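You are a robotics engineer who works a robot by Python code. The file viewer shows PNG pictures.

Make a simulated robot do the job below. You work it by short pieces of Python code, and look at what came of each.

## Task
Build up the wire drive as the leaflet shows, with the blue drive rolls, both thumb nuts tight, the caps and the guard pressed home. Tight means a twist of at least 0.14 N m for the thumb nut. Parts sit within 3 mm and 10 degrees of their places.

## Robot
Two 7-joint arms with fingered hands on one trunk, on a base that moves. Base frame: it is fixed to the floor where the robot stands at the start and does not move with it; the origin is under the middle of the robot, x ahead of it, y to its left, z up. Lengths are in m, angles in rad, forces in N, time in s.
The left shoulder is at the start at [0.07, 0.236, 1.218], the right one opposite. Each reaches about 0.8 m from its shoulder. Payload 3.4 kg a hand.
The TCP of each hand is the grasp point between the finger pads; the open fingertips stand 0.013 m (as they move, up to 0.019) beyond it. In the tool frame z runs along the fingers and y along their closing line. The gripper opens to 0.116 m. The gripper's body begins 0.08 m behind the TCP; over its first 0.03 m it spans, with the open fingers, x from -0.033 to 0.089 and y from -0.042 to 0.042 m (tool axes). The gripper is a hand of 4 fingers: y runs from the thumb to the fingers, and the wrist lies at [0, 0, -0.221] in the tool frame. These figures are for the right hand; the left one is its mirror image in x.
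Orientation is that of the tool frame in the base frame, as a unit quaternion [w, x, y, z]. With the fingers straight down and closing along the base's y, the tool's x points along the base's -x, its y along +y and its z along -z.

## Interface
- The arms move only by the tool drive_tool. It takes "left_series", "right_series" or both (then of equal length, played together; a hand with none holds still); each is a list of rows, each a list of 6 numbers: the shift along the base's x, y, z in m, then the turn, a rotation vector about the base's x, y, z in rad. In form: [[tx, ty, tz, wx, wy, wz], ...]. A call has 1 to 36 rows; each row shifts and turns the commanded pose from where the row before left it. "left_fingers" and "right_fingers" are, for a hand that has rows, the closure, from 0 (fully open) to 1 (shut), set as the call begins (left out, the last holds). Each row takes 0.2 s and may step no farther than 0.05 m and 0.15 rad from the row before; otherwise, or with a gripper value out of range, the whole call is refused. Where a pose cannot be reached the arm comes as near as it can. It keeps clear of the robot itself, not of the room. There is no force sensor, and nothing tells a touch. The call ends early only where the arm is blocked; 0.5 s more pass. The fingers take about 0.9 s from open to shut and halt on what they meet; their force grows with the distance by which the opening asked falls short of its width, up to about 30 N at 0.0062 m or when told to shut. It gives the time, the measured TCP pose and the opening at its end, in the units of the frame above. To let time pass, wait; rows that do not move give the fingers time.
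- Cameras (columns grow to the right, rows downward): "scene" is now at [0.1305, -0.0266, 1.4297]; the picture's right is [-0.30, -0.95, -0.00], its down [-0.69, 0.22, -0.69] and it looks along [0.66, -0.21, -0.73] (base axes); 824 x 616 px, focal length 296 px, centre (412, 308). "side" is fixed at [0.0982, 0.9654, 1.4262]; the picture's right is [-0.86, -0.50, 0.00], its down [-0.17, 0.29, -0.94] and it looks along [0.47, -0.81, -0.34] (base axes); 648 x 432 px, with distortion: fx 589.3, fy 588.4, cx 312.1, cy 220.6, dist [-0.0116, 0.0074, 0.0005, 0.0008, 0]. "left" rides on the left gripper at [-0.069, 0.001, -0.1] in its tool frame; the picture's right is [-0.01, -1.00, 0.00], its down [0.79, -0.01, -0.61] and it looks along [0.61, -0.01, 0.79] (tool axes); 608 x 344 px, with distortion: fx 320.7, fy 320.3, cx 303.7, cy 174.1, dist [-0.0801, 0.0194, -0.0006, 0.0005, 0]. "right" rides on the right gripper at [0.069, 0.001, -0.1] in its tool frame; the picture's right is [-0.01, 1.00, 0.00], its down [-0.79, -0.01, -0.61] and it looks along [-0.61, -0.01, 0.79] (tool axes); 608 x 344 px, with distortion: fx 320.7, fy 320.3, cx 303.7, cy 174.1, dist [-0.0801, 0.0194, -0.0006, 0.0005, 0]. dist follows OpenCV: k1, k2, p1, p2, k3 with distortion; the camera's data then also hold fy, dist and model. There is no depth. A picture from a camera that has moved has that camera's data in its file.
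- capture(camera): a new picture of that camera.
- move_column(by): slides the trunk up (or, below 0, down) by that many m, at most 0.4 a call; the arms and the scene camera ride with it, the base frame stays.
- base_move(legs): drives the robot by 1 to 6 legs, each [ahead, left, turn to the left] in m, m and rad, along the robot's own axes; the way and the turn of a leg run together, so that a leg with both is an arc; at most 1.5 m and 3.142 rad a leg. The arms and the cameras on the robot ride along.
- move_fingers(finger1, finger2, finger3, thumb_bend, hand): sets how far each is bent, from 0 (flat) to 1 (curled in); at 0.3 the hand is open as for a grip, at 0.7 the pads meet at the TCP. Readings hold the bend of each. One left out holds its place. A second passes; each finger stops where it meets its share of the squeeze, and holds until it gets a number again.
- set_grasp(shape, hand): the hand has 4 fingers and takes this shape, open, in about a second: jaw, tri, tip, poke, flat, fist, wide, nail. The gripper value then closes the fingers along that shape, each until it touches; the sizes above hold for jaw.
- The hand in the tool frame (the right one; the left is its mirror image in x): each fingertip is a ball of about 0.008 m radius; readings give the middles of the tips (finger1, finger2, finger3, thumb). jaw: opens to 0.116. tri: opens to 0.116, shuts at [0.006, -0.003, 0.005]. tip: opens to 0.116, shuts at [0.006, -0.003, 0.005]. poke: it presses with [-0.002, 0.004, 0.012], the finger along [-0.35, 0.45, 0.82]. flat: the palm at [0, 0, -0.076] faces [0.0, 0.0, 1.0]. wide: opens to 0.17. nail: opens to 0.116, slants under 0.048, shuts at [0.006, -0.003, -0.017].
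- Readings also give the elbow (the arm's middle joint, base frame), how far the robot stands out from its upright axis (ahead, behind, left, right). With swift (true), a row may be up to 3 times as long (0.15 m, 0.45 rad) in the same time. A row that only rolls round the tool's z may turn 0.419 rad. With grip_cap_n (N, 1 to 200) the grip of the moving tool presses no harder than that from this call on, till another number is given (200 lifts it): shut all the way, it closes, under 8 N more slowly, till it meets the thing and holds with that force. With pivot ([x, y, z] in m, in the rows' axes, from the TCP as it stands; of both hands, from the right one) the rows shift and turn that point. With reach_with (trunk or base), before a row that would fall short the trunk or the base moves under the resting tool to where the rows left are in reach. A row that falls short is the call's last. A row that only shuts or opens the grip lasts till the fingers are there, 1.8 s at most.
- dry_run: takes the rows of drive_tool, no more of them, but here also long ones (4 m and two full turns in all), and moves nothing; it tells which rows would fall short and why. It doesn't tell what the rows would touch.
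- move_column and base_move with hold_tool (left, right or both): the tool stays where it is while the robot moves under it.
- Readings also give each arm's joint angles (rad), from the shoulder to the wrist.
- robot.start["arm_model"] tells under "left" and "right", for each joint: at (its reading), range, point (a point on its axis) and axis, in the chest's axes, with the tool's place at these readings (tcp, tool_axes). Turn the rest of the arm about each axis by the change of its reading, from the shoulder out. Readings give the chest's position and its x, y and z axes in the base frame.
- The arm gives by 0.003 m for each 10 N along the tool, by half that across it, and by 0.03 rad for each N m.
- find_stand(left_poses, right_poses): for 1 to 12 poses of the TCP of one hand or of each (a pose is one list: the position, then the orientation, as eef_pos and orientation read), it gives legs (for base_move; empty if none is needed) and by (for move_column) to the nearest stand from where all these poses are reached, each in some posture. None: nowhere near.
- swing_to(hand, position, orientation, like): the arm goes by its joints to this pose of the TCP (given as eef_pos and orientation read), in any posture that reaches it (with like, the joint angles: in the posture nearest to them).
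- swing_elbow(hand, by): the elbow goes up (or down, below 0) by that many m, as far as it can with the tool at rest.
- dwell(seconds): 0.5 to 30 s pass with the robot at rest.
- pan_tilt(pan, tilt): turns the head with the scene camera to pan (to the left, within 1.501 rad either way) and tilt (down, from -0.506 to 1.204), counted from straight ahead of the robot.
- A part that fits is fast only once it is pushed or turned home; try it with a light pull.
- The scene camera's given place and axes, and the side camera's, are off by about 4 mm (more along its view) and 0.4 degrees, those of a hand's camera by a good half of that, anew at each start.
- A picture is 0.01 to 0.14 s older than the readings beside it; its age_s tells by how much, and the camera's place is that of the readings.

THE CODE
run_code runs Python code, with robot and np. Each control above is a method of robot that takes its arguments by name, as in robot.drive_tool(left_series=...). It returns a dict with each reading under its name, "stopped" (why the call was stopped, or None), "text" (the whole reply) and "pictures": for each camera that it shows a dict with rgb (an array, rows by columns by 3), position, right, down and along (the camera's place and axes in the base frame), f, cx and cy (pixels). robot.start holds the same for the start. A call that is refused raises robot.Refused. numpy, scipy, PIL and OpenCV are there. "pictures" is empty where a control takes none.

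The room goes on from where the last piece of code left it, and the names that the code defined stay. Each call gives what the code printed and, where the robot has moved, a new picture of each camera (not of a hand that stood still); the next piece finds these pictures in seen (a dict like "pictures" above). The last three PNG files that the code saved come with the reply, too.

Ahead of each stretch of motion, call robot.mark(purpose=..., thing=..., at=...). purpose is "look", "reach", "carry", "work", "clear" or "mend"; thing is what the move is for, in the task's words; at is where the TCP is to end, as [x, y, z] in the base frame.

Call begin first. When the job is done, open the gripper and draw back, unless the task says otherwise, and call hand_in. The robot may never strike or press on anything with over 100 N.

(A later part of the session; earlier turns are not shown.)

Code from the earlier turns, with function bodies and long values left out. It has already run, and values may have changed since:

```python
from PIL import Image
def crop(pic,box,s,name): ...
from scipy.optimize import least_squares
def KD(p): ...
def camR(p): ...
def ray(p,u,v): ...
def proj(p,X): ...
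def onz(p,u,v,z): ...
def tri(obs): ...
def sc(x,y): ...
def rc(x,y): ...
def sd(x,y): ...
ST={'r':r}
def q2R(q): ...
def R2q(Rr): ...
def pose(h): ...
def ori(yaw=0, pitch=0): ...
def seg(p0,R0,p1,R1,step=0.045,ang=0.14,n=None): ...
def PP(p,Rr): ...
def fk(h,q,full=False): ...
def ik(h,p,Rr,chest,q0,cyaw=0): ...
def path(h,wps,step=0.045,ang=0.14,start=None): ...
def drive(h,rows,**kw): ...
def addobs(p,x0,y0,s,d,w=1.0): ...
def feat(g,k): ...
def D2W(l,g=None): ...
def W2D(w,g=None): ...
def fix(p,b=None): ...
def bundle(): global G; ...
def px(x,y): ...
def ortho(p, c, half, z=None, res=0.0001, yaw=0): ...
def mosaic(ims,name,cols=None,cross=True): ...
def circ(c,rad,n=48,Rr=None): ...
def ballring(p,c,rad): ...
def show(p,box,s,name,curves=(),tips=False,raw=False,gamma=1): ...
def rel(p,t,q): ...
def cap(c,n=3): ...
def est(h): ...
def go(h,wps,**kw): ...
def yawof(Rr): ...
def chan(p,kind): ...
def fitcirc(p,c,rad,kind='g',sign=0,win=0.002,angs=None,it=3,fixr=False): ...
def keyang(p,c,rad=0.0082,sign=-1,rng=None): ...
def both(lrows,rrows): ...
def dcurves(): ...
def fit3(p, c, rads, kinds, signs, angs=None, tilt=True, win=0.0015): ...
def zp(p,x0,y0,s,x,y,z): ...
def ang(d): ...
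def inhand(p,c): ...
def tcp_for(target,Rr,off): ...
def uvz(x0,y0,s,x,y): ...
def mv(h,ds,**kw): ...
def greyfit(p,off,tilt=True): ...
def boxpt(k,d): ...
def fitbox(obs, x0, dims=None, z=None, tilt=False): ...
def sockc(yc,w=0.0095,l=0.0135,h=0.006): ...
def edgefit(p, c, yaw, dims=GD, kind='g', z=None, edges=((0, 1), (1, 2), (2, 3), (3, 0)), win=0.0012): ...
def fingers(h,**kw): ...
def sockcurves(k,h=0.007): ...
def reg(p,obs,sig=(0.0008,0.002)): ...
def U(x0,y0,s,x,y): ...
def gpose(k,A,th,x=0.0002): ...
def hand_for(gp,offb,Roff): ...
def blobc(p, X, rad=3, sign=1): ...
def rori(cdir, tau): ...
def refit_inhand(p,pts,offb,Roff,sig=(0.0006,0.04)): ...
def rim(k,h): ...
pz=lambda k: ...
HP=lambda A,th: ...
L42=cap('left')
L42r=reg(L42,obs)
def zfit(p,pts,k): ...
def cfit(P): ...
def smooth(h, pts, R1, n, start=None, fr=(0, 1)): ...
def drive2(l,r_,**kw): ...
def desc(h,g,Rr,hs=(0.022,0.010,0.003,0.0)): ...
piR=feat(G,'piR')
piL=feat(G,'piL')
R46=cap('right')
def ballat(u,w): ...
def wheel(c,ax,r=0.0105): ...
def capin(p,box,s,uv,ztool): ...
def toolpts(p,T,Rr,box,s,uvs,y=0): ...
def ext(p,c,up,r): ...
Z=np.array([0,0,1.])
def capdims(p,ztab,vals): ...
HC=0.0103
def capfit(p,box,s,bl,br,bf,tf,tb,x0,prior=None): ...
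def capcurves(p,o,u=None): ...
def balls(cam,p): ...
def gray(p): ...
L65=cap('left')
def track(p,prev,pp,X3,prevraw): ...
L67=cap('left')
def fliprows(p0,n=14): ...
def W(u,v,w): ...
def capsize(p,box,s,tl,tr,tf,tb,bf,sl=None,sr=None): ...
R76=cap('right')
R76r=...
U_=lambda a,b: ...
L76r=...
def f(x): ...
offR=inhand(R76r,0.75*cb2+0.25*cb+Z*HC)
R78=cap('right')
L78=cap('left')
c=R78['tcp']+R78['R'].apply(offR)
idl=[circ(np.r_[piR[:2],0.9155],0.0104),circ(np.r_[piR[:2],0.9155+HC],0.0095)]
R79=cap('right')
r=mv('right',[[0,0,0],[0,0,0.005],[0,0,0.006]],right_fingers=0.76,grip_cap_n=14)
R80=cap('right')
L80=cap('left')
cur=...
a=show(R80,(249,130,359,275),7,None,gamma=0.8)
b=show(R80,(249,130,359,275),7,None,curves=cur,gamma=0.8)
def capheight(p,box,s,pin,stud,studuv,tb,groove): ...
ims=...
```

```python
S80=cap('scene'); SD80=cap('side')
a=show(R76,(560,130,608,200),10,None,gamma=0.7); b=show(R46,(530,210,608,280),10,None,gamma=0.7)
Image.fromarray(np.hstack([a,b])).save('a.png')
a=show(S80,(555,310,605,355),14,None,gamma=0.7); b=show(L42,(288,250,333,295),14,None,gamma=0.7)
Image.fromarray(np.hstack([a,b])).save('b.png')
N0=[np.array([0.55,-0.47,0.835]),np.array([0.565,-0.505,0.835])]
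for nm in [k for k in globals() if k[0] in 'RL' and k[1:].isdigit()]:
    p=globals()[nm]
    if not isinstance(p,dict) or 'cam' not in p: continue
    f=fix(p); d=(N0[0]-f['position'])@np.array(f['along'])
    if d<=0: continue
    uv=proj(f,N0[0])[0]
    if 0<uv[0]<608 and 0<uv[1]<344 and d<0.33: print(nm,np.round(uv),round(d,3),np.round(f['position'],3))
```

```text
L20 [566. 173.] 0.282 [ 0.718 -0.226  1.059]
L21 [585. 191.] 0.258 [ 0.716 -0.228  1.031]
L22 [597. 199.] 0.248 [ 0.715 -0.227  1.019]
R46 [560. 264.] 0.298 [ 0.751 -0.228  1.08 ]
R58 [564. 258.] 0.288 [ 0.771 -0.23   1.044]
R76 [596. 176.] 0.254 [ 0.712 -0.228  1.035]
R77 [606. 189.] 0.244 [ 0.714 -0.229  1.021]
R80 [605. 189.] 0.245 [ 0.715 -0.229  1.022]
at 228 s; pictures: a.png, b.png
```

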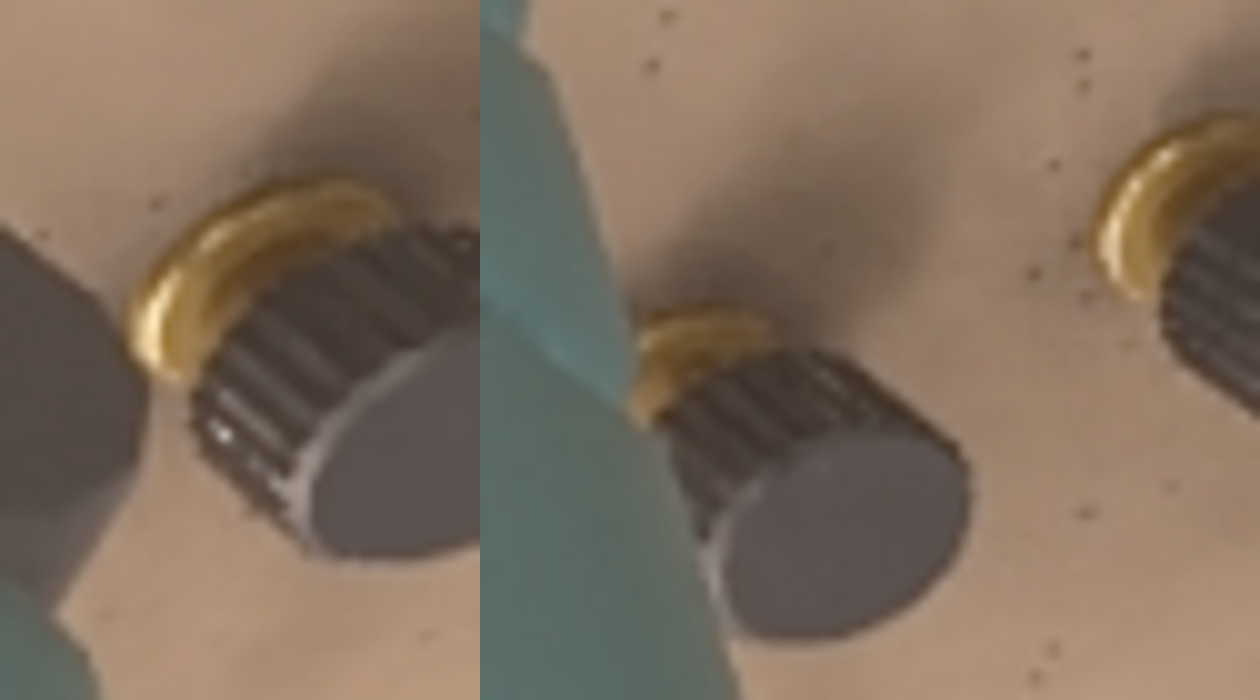

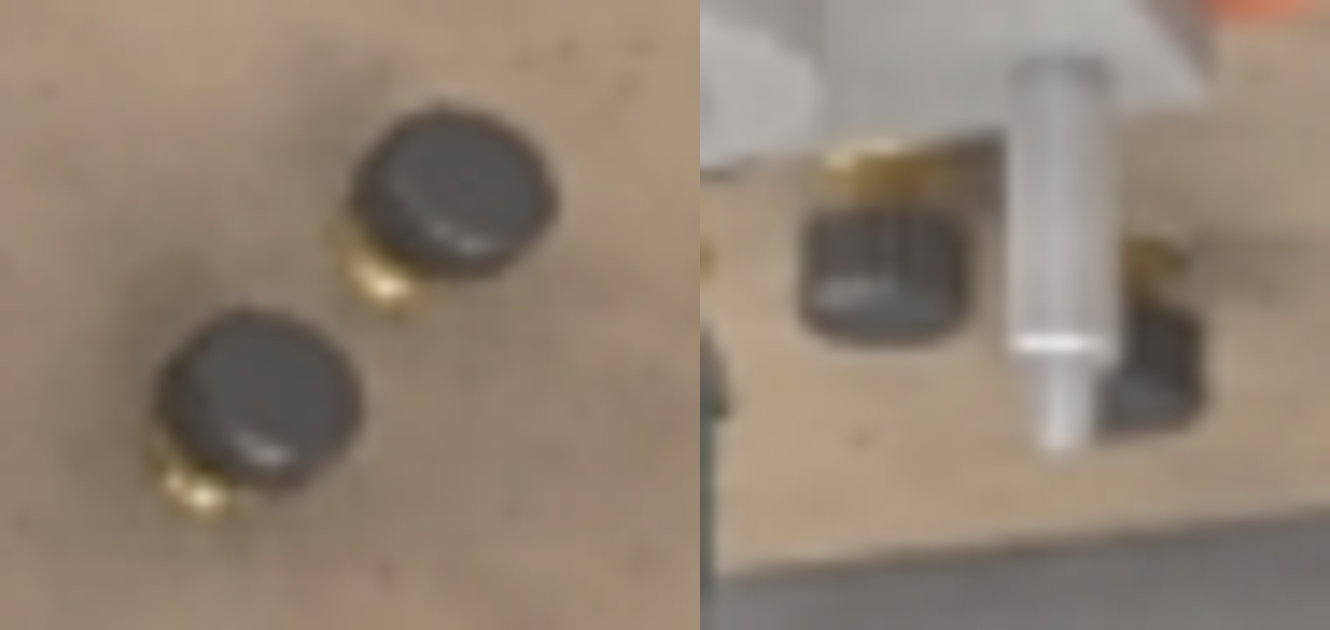

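```python
def edgeres(p,c,r,uvs):
    t=np.linspace(0,2*np.pi,721); uv=proj(fix(p),c+r*np.c_[np.cos(t),np.sin(t),0*t]); cen=uv.mean(0); out=[]
    for q in uvs:
        d=np.linalg.norm(uv-q,axis=1); i=np.argmin(d); out.append(d[i]*np.sign(np.linalg.norm(q-cen)-np.linalg.norm(uv[i]-cen)))
    return out
A=lambda pts:[np.array(uvz(560,130,10,*q)) for q in pts]; B=lambda pts:[np.array(uvz(530,210,10,q[0]-480,q[1])) for q in pts]
ZT=0.8215
def f(x):
    c=lambda z:np.r_[x[:2],ZT+z]
    res=edgeres(R76r,c(x[2]),x[3],A([(312,520),(325,450),(400,372),(470,335),(350,556),(420,560),(475,548)]))
    res+=edgeres(R46,c(x[2])+[x[8],x[9],0],x[3],B([(722,580),(740,505),(820,445),(900,435),(968,490),(950,570),(880,628),(790,640),(735,615)]))
    res+=edgeres(R76r,c(x[4]),x[5],A([(190,420),(205,360),(260,297),(340,245),(430,225)]))
    res+=edgeres(R46,c(x[4])+[x[8],x[9],0],x[5],B([(658,430),(690,378),(760,350),(820,355)]))
    res+=edgeres(R76r,c(0),x[6],A([(127,330),(160,265),(240,200),(320,175),(380,188)]))
    res+=list(proj(fix(S80),c(x[2]))[0]-uvz(555,310,14,275,385))
    res+=[x[8]/0.001,x[9]/0.001,x[7]]
    return np.array(res)
s=least_squares(f,[0.55,-0.47,0.026,0.0115,0.012,0.0125,0.011,0,0,0],x_scale=0.001,loss='soft_l1'); print(s.x,np.round(s.fun,1))
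NT=s.x[2]; N1=np.r_[s.x[:2],ZT]
N2=zp(S80,555,310,14,470,178,ZT+NT)-zp(S80,555,310,14,275,385,ZT+NT)+N1; print(N1,N2)
def nutc(c): return [circ(c+Z*NT,s.x[3]),circ(c+Z*s.x[4],s.x[5]),circ(c,s.x[6])]
a=show(R76r,(560,130,608,200),10,None,gamma=0.7,curves=nutc(N1)); b=show(R46,(530,210,608,280),10,None,gamma=0.7,curves=nutc(N1)+nutc(N2)); c=show(L42r,(288,240,333,310),10,None,gamma=0.7,curves=nutc(N1))
Image.fromarray(np.hstack([a,b,c])).save('a.png')
```

```text
[ 0.5591 -0.466   0.0234  0.0121  0.0104  0.0126  0.0109 -0.     -0.0006 -0.0005] [-0.6 -0.1  0.4  0.5 -0.4  0.1  0.6 -0.3  0.5  0.3 -0.2 -0.3  0.5  0.6 -0.1 -0.1  0.2  0.1 -0.   0.2  0.1 -1.2  0.4  0.1 -0.4  0.5 -0.1 -0.1 -0.1 -0.1  0.6
 -0.3 -0.6 -0.5 -0. ]
[ 0.5591 -0.466   0.8215] [ 0.5786 -0.5149  0.8215]
at 228 s; pictures: a.png
```

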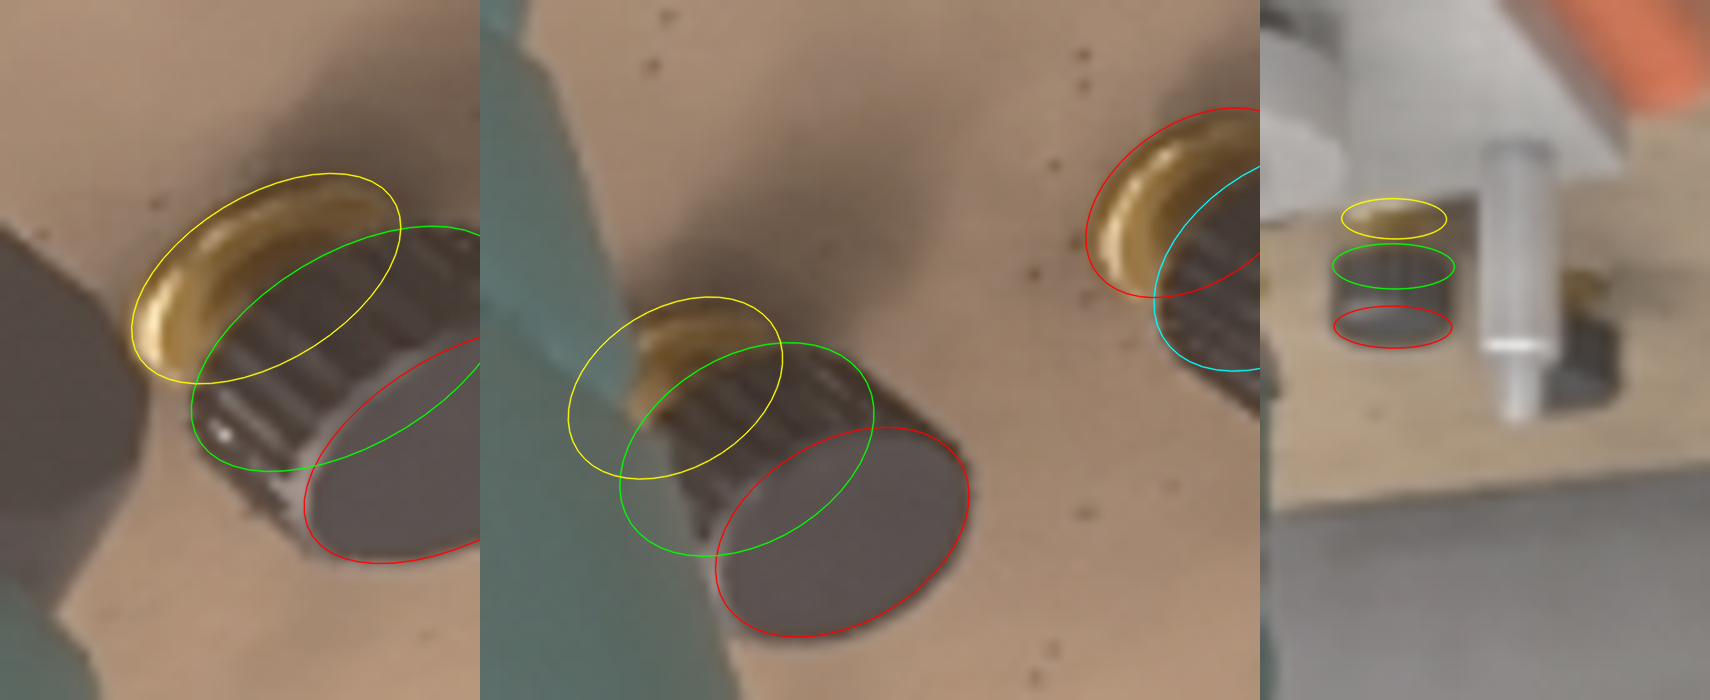

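```python
Rn1=rori(75,0)
hovN=N1+[0,0,0.085]
rR,QR=smooth('right',[(0.646,-0.245,0.965),(0.638,-0.36,0.965),hovN+[0.07,0,0]],Rn1,15,fr=(0.12,1))
print(QR[:6]); print(robot.dry_run(right_series=rR)['text'][:300])
robot.mark(purpose='reach',thing='thumb nut (first)',at=list(map(float,N1+[0,0,0.023])))
r=drive('right',rR)
r=robot.base_move(legs=[[-0.07,0,0]]); ST['r']=r; print(r['stopped'],r['robot x, y, heading'],r['right_eef_pos'],r['left_eef_pos'])
r=robot.set_grasp(shape='jaw',hand='right'); ST['r']=r
R81=cap('right'); L81=cap('left')
show(R81,(204,20,404,220),5,'a.png',curves=nutc(N1)+nutc(N2),gamma=0.7)
show(L81,(224,200,384,344),7,'b.png',curves=[np.array([feat(G,k)]) for k in('shL','shR','poNR','poFR','poFL','poNL')]+[circ(np.r_[p[:2],0.9255],0.0095) for p in(piL,piR)],gamma=0.9)
```

```text
right max step 0.027656666672903982 0.12605594425847227
[[ 0.6476 -0.2269  0.9237]
 [ 0.6473 -0.2306  0.9358]
 [ 0.6468 -0.2357  0.9498]
 [ 0.6461 -0.2439  0.9636]
 [ 0.6451 -0.257   0.9742]
 [ 0.6438 -0.2757  0.9798]]
every row is in reach
right fingertips at the last pose, as now bent (base frame): [[0.655, -0.453, 0.924], [0.645, -0.49, 0.924], [0.602, -0.478, 0.925], [0.612, -0.442, 0.924]]
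right stopped None t 231.9 pos [ 0.6278 -0.465   0.9061] rot [   0.13    0.13 -105.21] w 0.0274 q [0.998, 1.833, -1.398, 2.192, -1.681, 1.176, -2.478]
None [0.2525, -0.0363, 0.004] [0.5574, -0.4653, 0.9072] [0.6062, 0.0404, 0.9592]
at 234 s; pictures: scene, right, left, side, a.png, b.png
```

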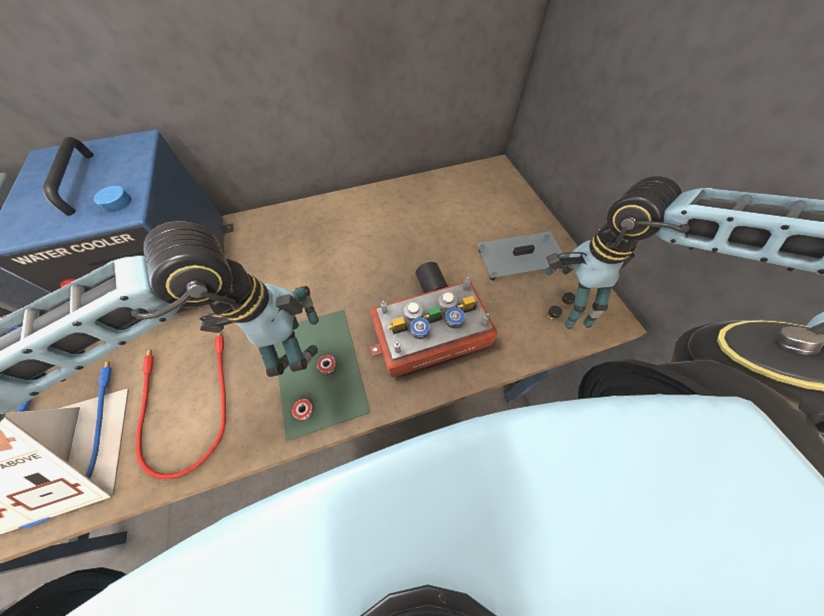

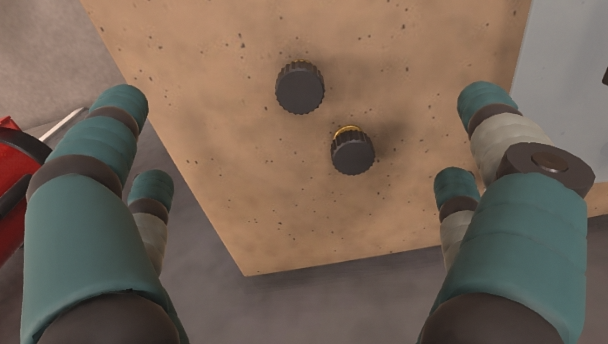

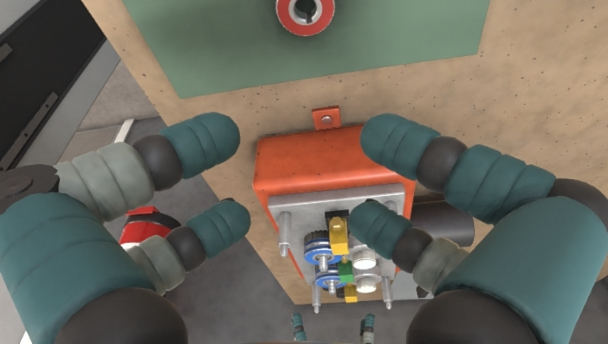

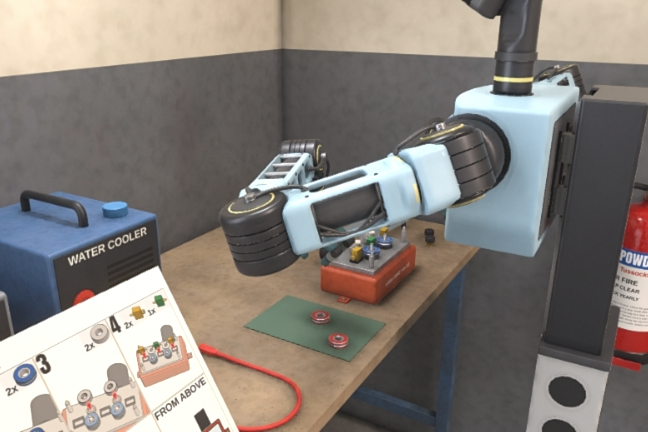

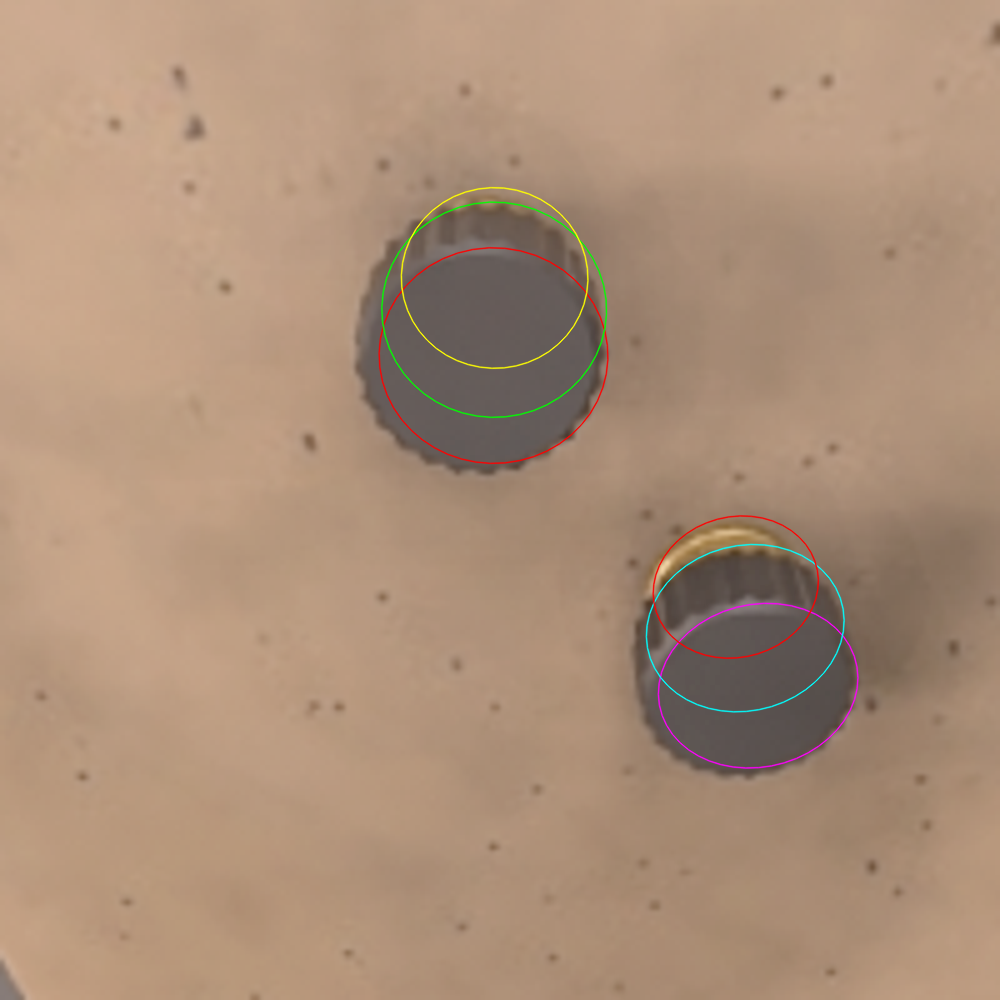

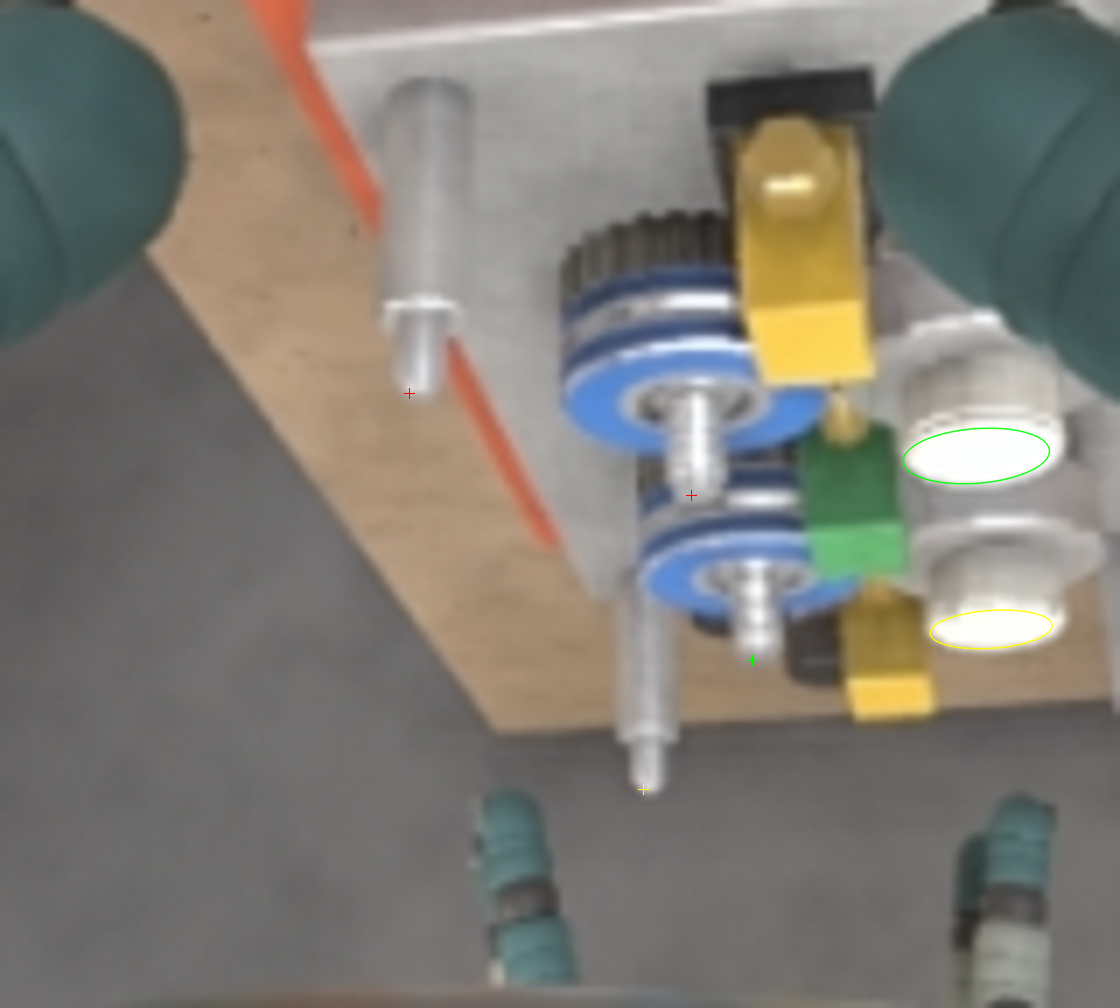

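```python
n1=zp(R81,204,20,5,480,352,ZT+0.0225); n2=zp(R81,204,20,5,748,680,ZT+0.0225); print(n1,n2)
N1=np.r_[n1[:2],ZT]; N2=np.r_[n2[:2],ZT]
GH=0.0185
g=N1+[0,0,GH+0.005]
r=drive('right',desc('right',g,Rn1,hs=(0.048,0.032,0.018,0.008,0.002,0.0)),right_fingers=0.79,grip_cap_n=30)
R82=cap('right'); print(R82['tcp'],R82['tips'])
c=N1
show(R82,(204,60,404,240),5,'a.png',curves=[circ(c+Z*0.0225,0.013),circ(c+Z*0.0105,0.013),circ(c,0.0108)],tips=True,gamma=0.7)
```

```text
[ 0.5578 -0.4651  0.844 ] [ 0.5777 -0.514   0.844 ]
right stopped None t 236.1 pos [ 0.5566 -0.4657  0.8453] rot [   0.      0.   -105.11] w 0.0229 q [0.901, 1.731, -1.489, 2.105, -1.799, 1.019, -2.429]
[ 0.5571 -0.4654  0.8451] [[ 0.0184  0.016   0.0033]
 [-0.0193  0.0156  0.0039]
 [-0.0193 -0.0157  0.0026]
 [ 0.0191 -0.0161  0.0039]]
at 236 s; pictures: scene, right, side, a.png
```

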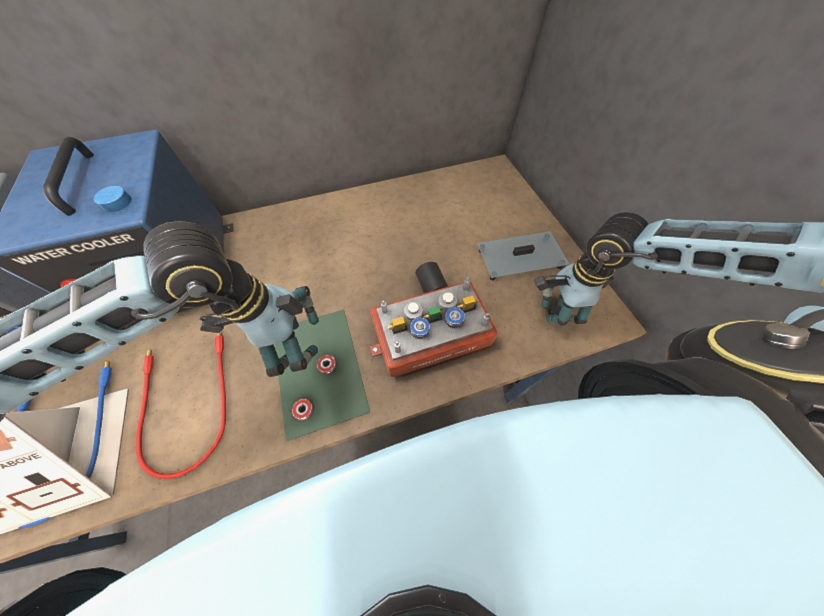

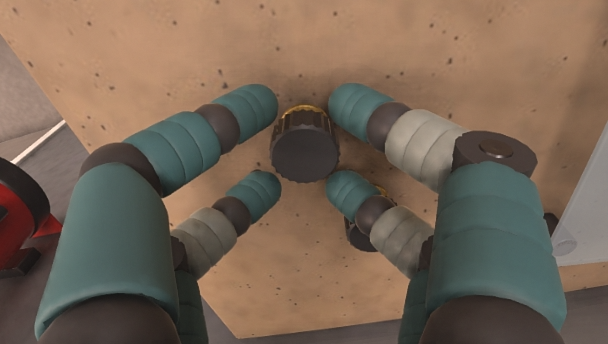

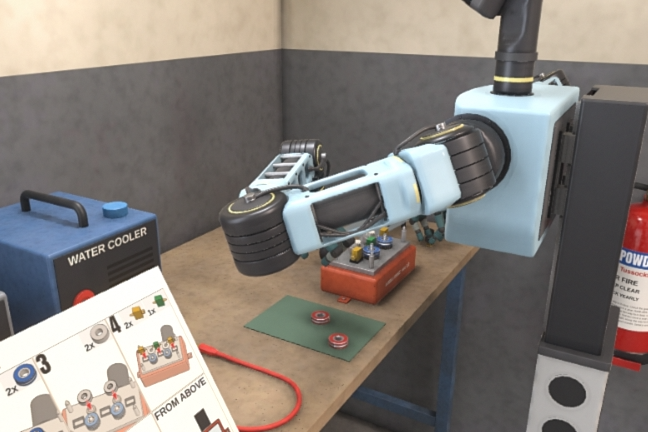

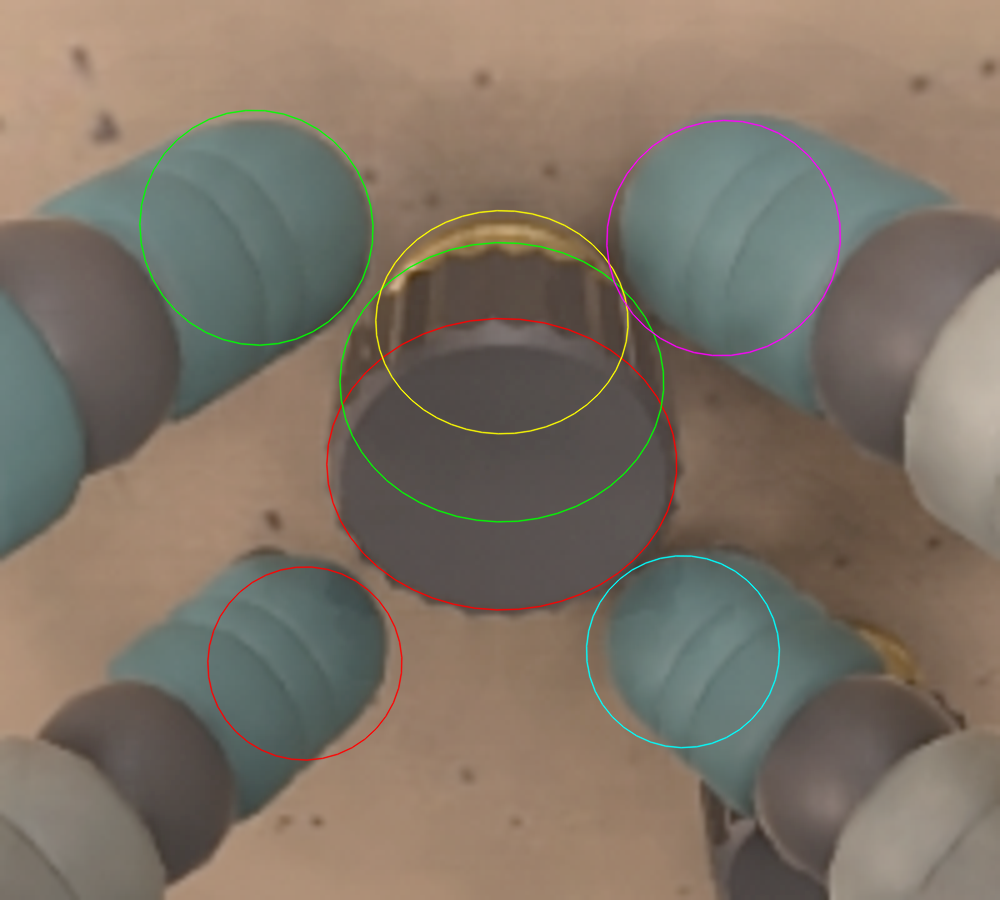

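```python
r=mv('right',[[0,0,0]],right_fingers=1.0,grip_cap_n=30); print(r['right_fingertips'])
R83=cap('right')
show(R83,(204,60,404,240),5,'a.png',curves=[circ(c+Z*0.0225,0.013)],tips=True,gamma=0.7)
```

```text
right stopped None t 237.5 pos [ 0.5568 -0.4656  0.8453] rot [   0.      0.   -105.11] w 0.0 q [0.901, 1.731, -1.489, 2.105, -1.799, 1.019, -2.429]
[[0.0188, 0.0058, 0.0039], [-0.0186, 0.0054, 0.0047], [-0.0189, -0.0047, 0.0043], [0.0197, -0.0045, 0.0039]]
at 238 s; pictures: scene, right, side, a.png
```

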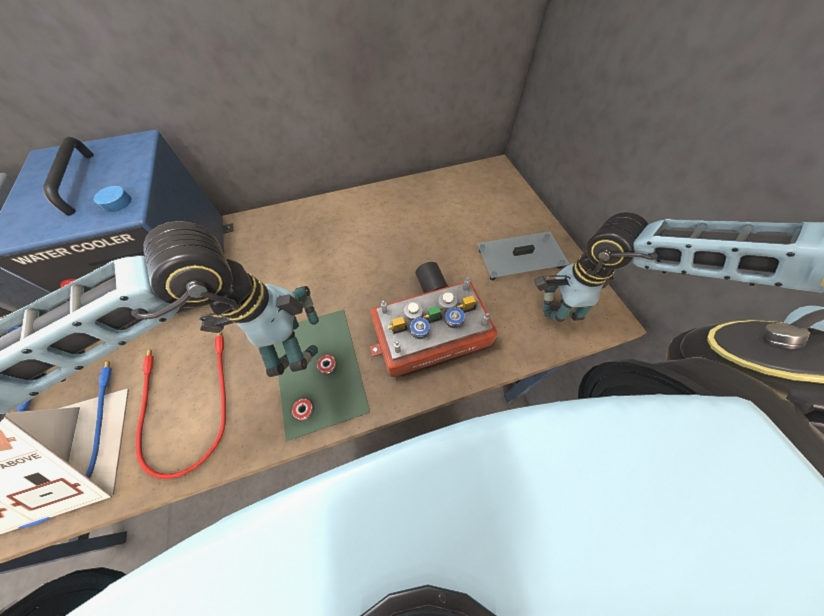

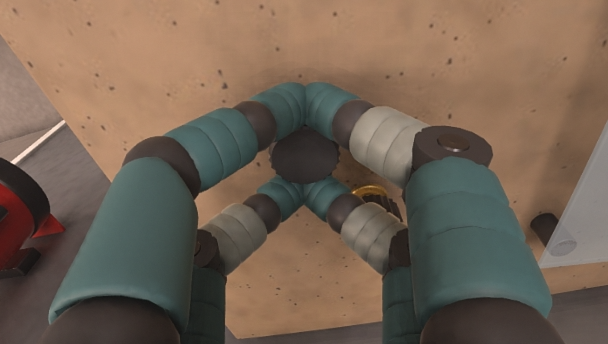

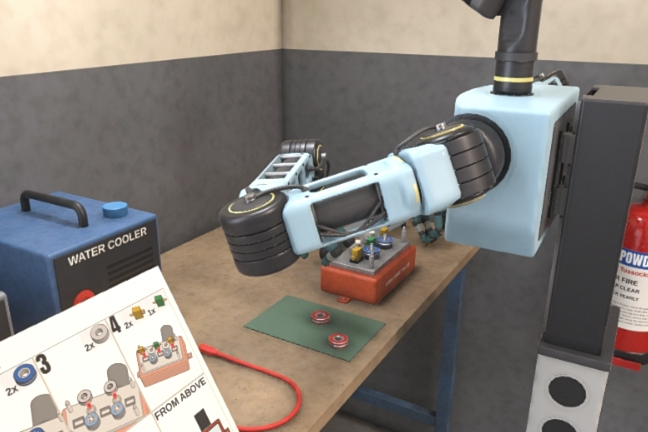

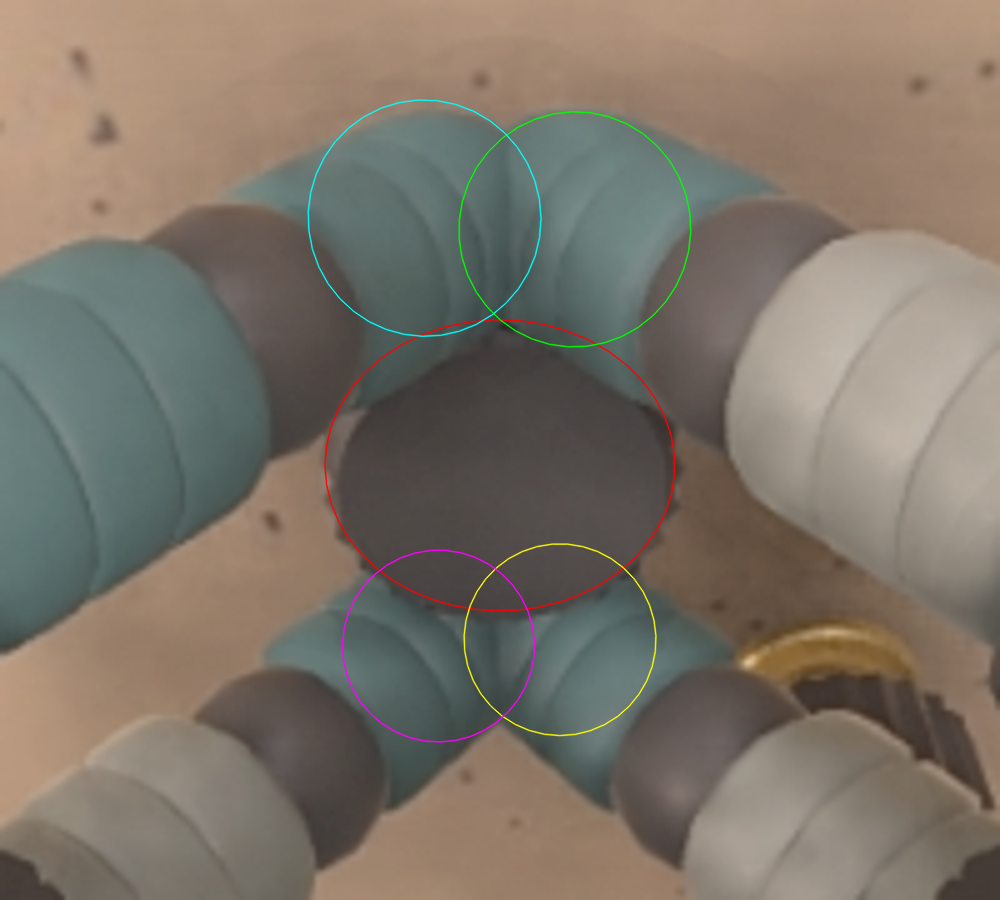

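```python
robot.mark(purpose='carry',thing='thumb nut (first)',at=[0.5905,-0.1534,0.942])
r=mv('right',[[0,0,0.004],[0,0,0.007]]); print(r['right_fingertips'])
R84=cap('right')
a=show(R83,(244,90,364,210),6,None,gamma=0.6); b=show(R84,(244,90,364,210),6,None,gamma=0.6)
Image.fromarray(np.hstack([a,b])).save('a.png')
shL=feat(G,'shL'); shR=feat(G,'shR')
for sh in (shL,):
  for cd in (150,160,170):
    Rs=rori(cd,0); hov=np.r_[sh[:2],sh[2]+0.010+GH+0.005]
    rR,QR=smooth('right',[(0.565,-0.42,0.93),(0.58,-0.29,0.985),(0.588,-0.19,0.98),hov],Rs,16)
    turn=[[0,0,0,0,0,-0.3]]*19
    print(cd,robot.dry_run(right_series=rR+turn)['text'][:420])
print(robot.start['arm_model']['right'])
```

```text
right stopped None t 238.6 pos [ 0.5565 -0.4644  0.8554] rot [   0.      0.   -105.11] w 0.0 q [0.911, 1.751, -1.468, 2.124, -1.78, 1.045, -2.436]
[[0.0188, 0.0058, 0.0039], [-0.0186, 0.0054, 0.0047], [-0.0189, -0.0047, 0.0043], [0.0197, -0.0045, 0.0039]]
right max step 0.03052363515104715 0.10254227354252304
150 every row is in reach
right fingertips at the last pose, as now bent (base frame): [[0.571, -0.148, 0.957], [0.609, -0.147, 0.957], [0.61, -0.157, 0.957], [0.572, -0.158, 0.957]]
right max step 0.03052363515104715 0.11620301075336671
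160 every row is in reach
right fingertips at the last pose, as now bent (base frame): [[0.571, -0.152, 0.957], [0.608, -0.144, 0.957], [0.61, -0.154, 0.957], [0.573, -0.162, 0.957]]
right max step 0.03052363515104715 0.12986374990116115
170 right hand would fall short: row 15, 16 (row 15: joint 7 at its end (1 is at the shoulder); short by 0.003 m and 0.017 rad; another posture of the arm reaches the last pose; with reach_with the robot looks for a place from which the rows are in reach)
right fingertips at the last pose, as now bent (base frame): [[0.571, -0.155, 0.957], [0.606, -0.141, 0.957], [0.61, -0.15, 0.957], [0.575, -0.164, 0.957]]
{'at': [0.67178, 1.41668, -0.22323, 2.22111, -1.38579, 2.00294, 2.32967], 'range': [[-1.15192, 2.96706], [-0.40143, 2.56563], [-2.56563, 2.56563], [0.03491, 2.51327], [-2.86234, 2.86234], [-2.00713, 2.00713], [-3.00197, 3.00197]], 'point': [[0.0671, -0.1676, 0.0005], [0.0671, -0.2345, 0.0006], [0.075, -0.3156, -0.0092], [0.1191, -0.5038, -0.0193], [0.2007, -0.465, 0.0264], [0.3363, -0.3358, 0.1131], [0.3365, -0.3359, 0.0581]], 'axis': [[0.0, -1.0, 0.0013], [-0.7813, -0.0008, -0.6242], [0.0958, -0.9883, -0.1186], [-0.4286, -0.1485, 0.8912], [0.6571, 0.6258, 0.4202], [-0.6884, 0.7254, -0.0038], [0.0037, -0.0017, -1.0]], 'slides': [False, False, False, False, False, False, False], 'tcp': [0.3371, -0.3362, -0.1083], 'tool_axes': [[-1.0, -0.0004, -0.0037], [-0.0004, 1.0, -0.0017], [0.0037, -0.0017, -1.0]]}
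at 239 s; pictures: scene, right, side, a.png
```

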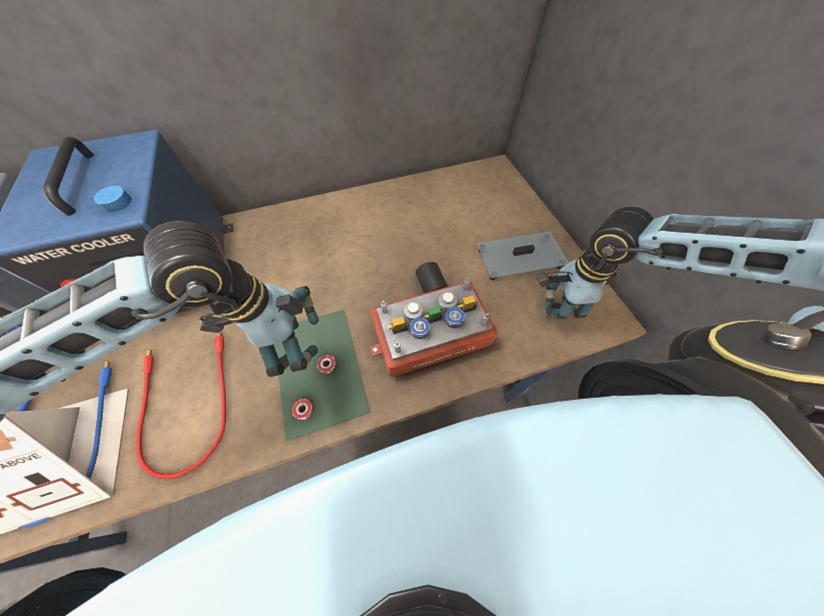

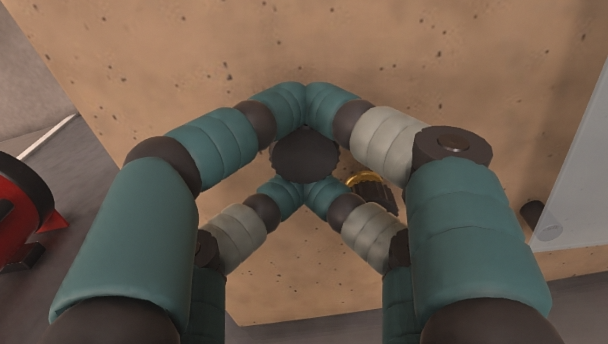

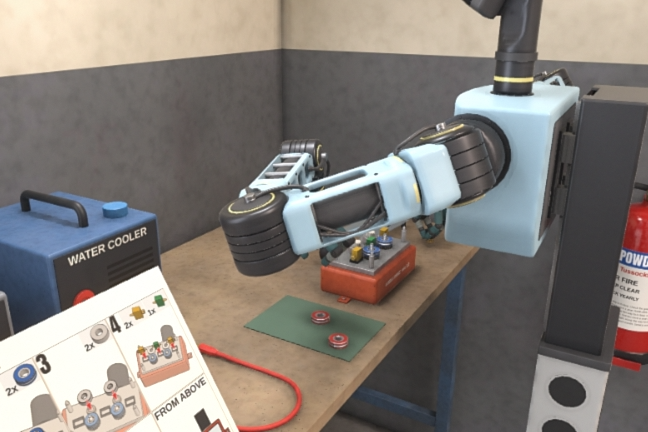

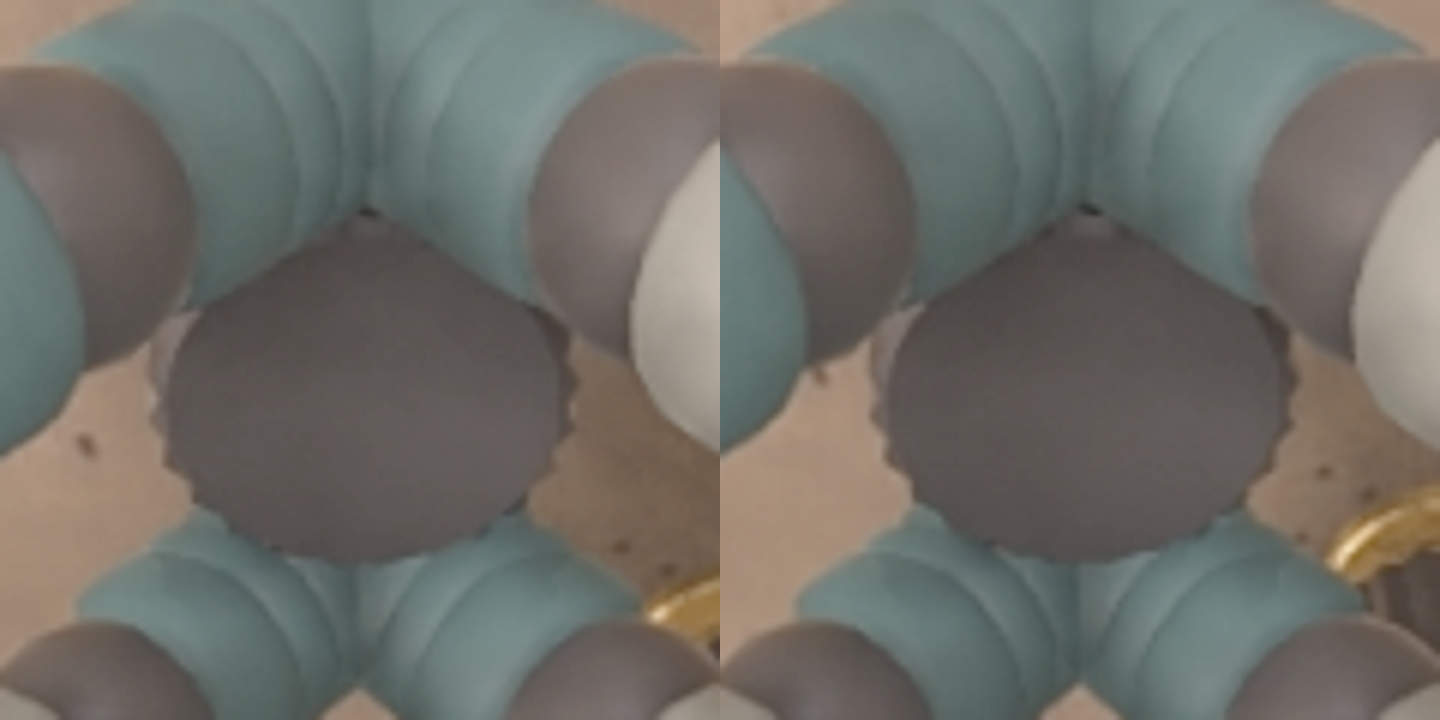

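```python
Rs=rori(158,0); hov=np.r_[shL[:2],shL[2]+0.010+GH+0.005]
rR,QR=smooth('right',[(0.565,-0.42,0.93),(0.58,-0.29,0.985),(0.588,-0.19,0.98),hov],Rs,16)
r=drive('right',rR)
R85=cap('right'); L85=cap('left')
offN=inhand(R83,N1)+[0,0,0]; print(offN)
nb=R85['tcp']+R85['R'].apply(offN)
cur=[circ(nb+Z*0.0225,0.013),circ(nb,0.0108)]+[np.array([feat(G,k)]) for k in('shL','shR','poNR','poFR','poFL','poNL')]+[circ(np.r_[p[:2],0.9255],0.0095) for p in(piL,piR)]
show(R85,(0,0,608,344),2,'b.png',curves=cur,gamma=0.8)
show(L85,(274,225,384,335),9,'a.png',curves=cur,gamma=0.8)
```

```text
right max step 0.03052363515104715 0.1134708631330632
right stopped None t 243.1 pos [ 0.5901 -0.1542  0.9615] rot [  0.    -0.12 -21.9 ] w 0.0 q [1.169, 0.787, -1.314, 2.276, -1.812, 1.724, -2.892]
[0.0004 0.0005 0.0236]
at 243 s; pictures: scene, right, side, b.png, a.png
```

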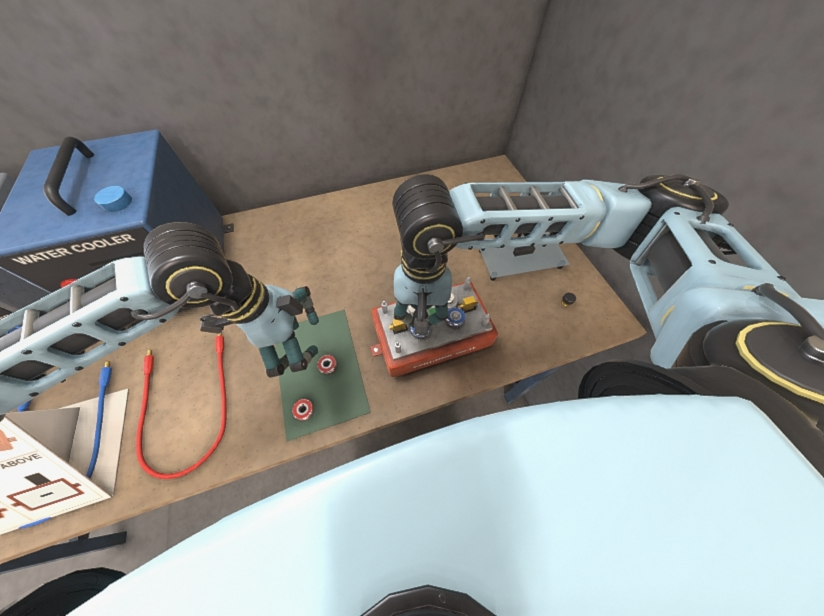

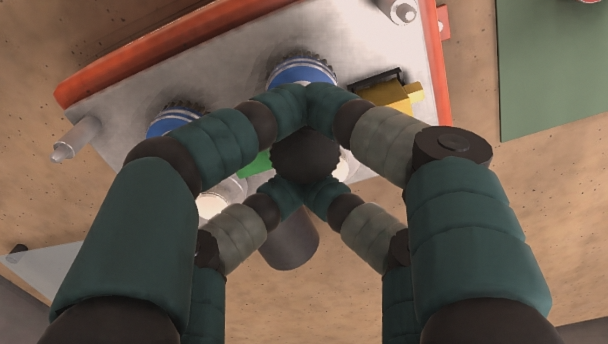

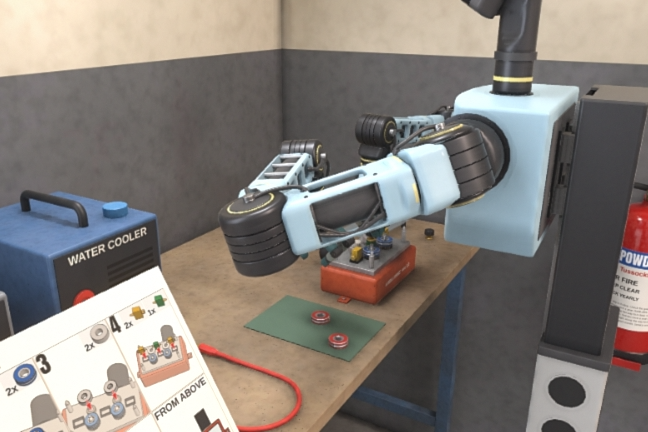

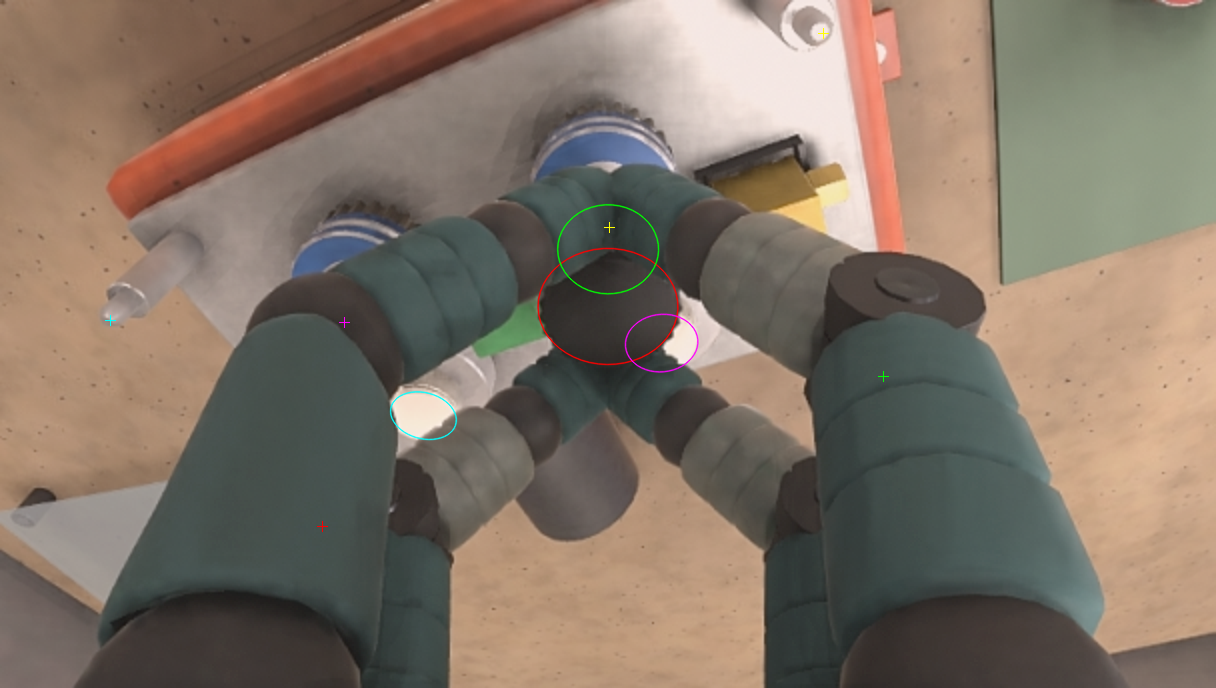

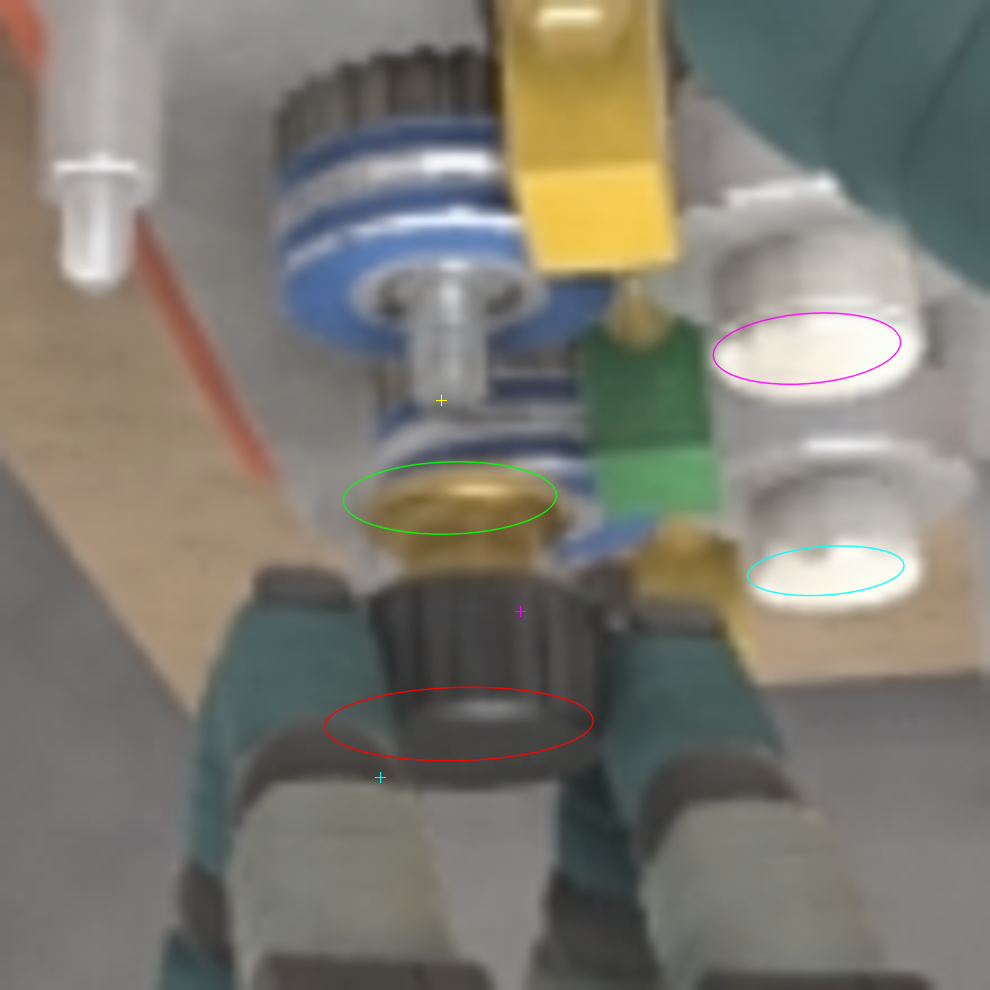

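```python
U_=lambda a,b:uvz(274,225,9,a,b)
L85r=reg(L85,[(shL,U_(449,405)),(feat(G,'poNL'),U_(96,281)),(np.r_[piL[:2],0.9257],U_(817,362)),(np.r_[piR[:2],0.9255],U_(835,585))])
a=show(R85,(40,105,110,175),7,None); b=show(R85,(370,0,440,70),7,None); c=show(R85,(185,170,255,240),7,None); 
Image.fromarray(np.hstack([a,b,c])).save('a.png')
show(R85,(255,40,355,200),6,'b.png',gamma=0.7)
print(proj(fix(R85),np.array([feat(G,'poNL'),feat(G,'poNR')])))
```

```text
reg [-0.6878  0.3395 -0.3782] [ 0.1023  0.0357 -0.0309] [ 0.3  0.5 -0.4 -0.   0.  -0.1 -0.  -0.5]
[[411.2411  16.101 ]
 [ 54.902  159.6729]]
at 243 s; pictures: a.png, b.png
```

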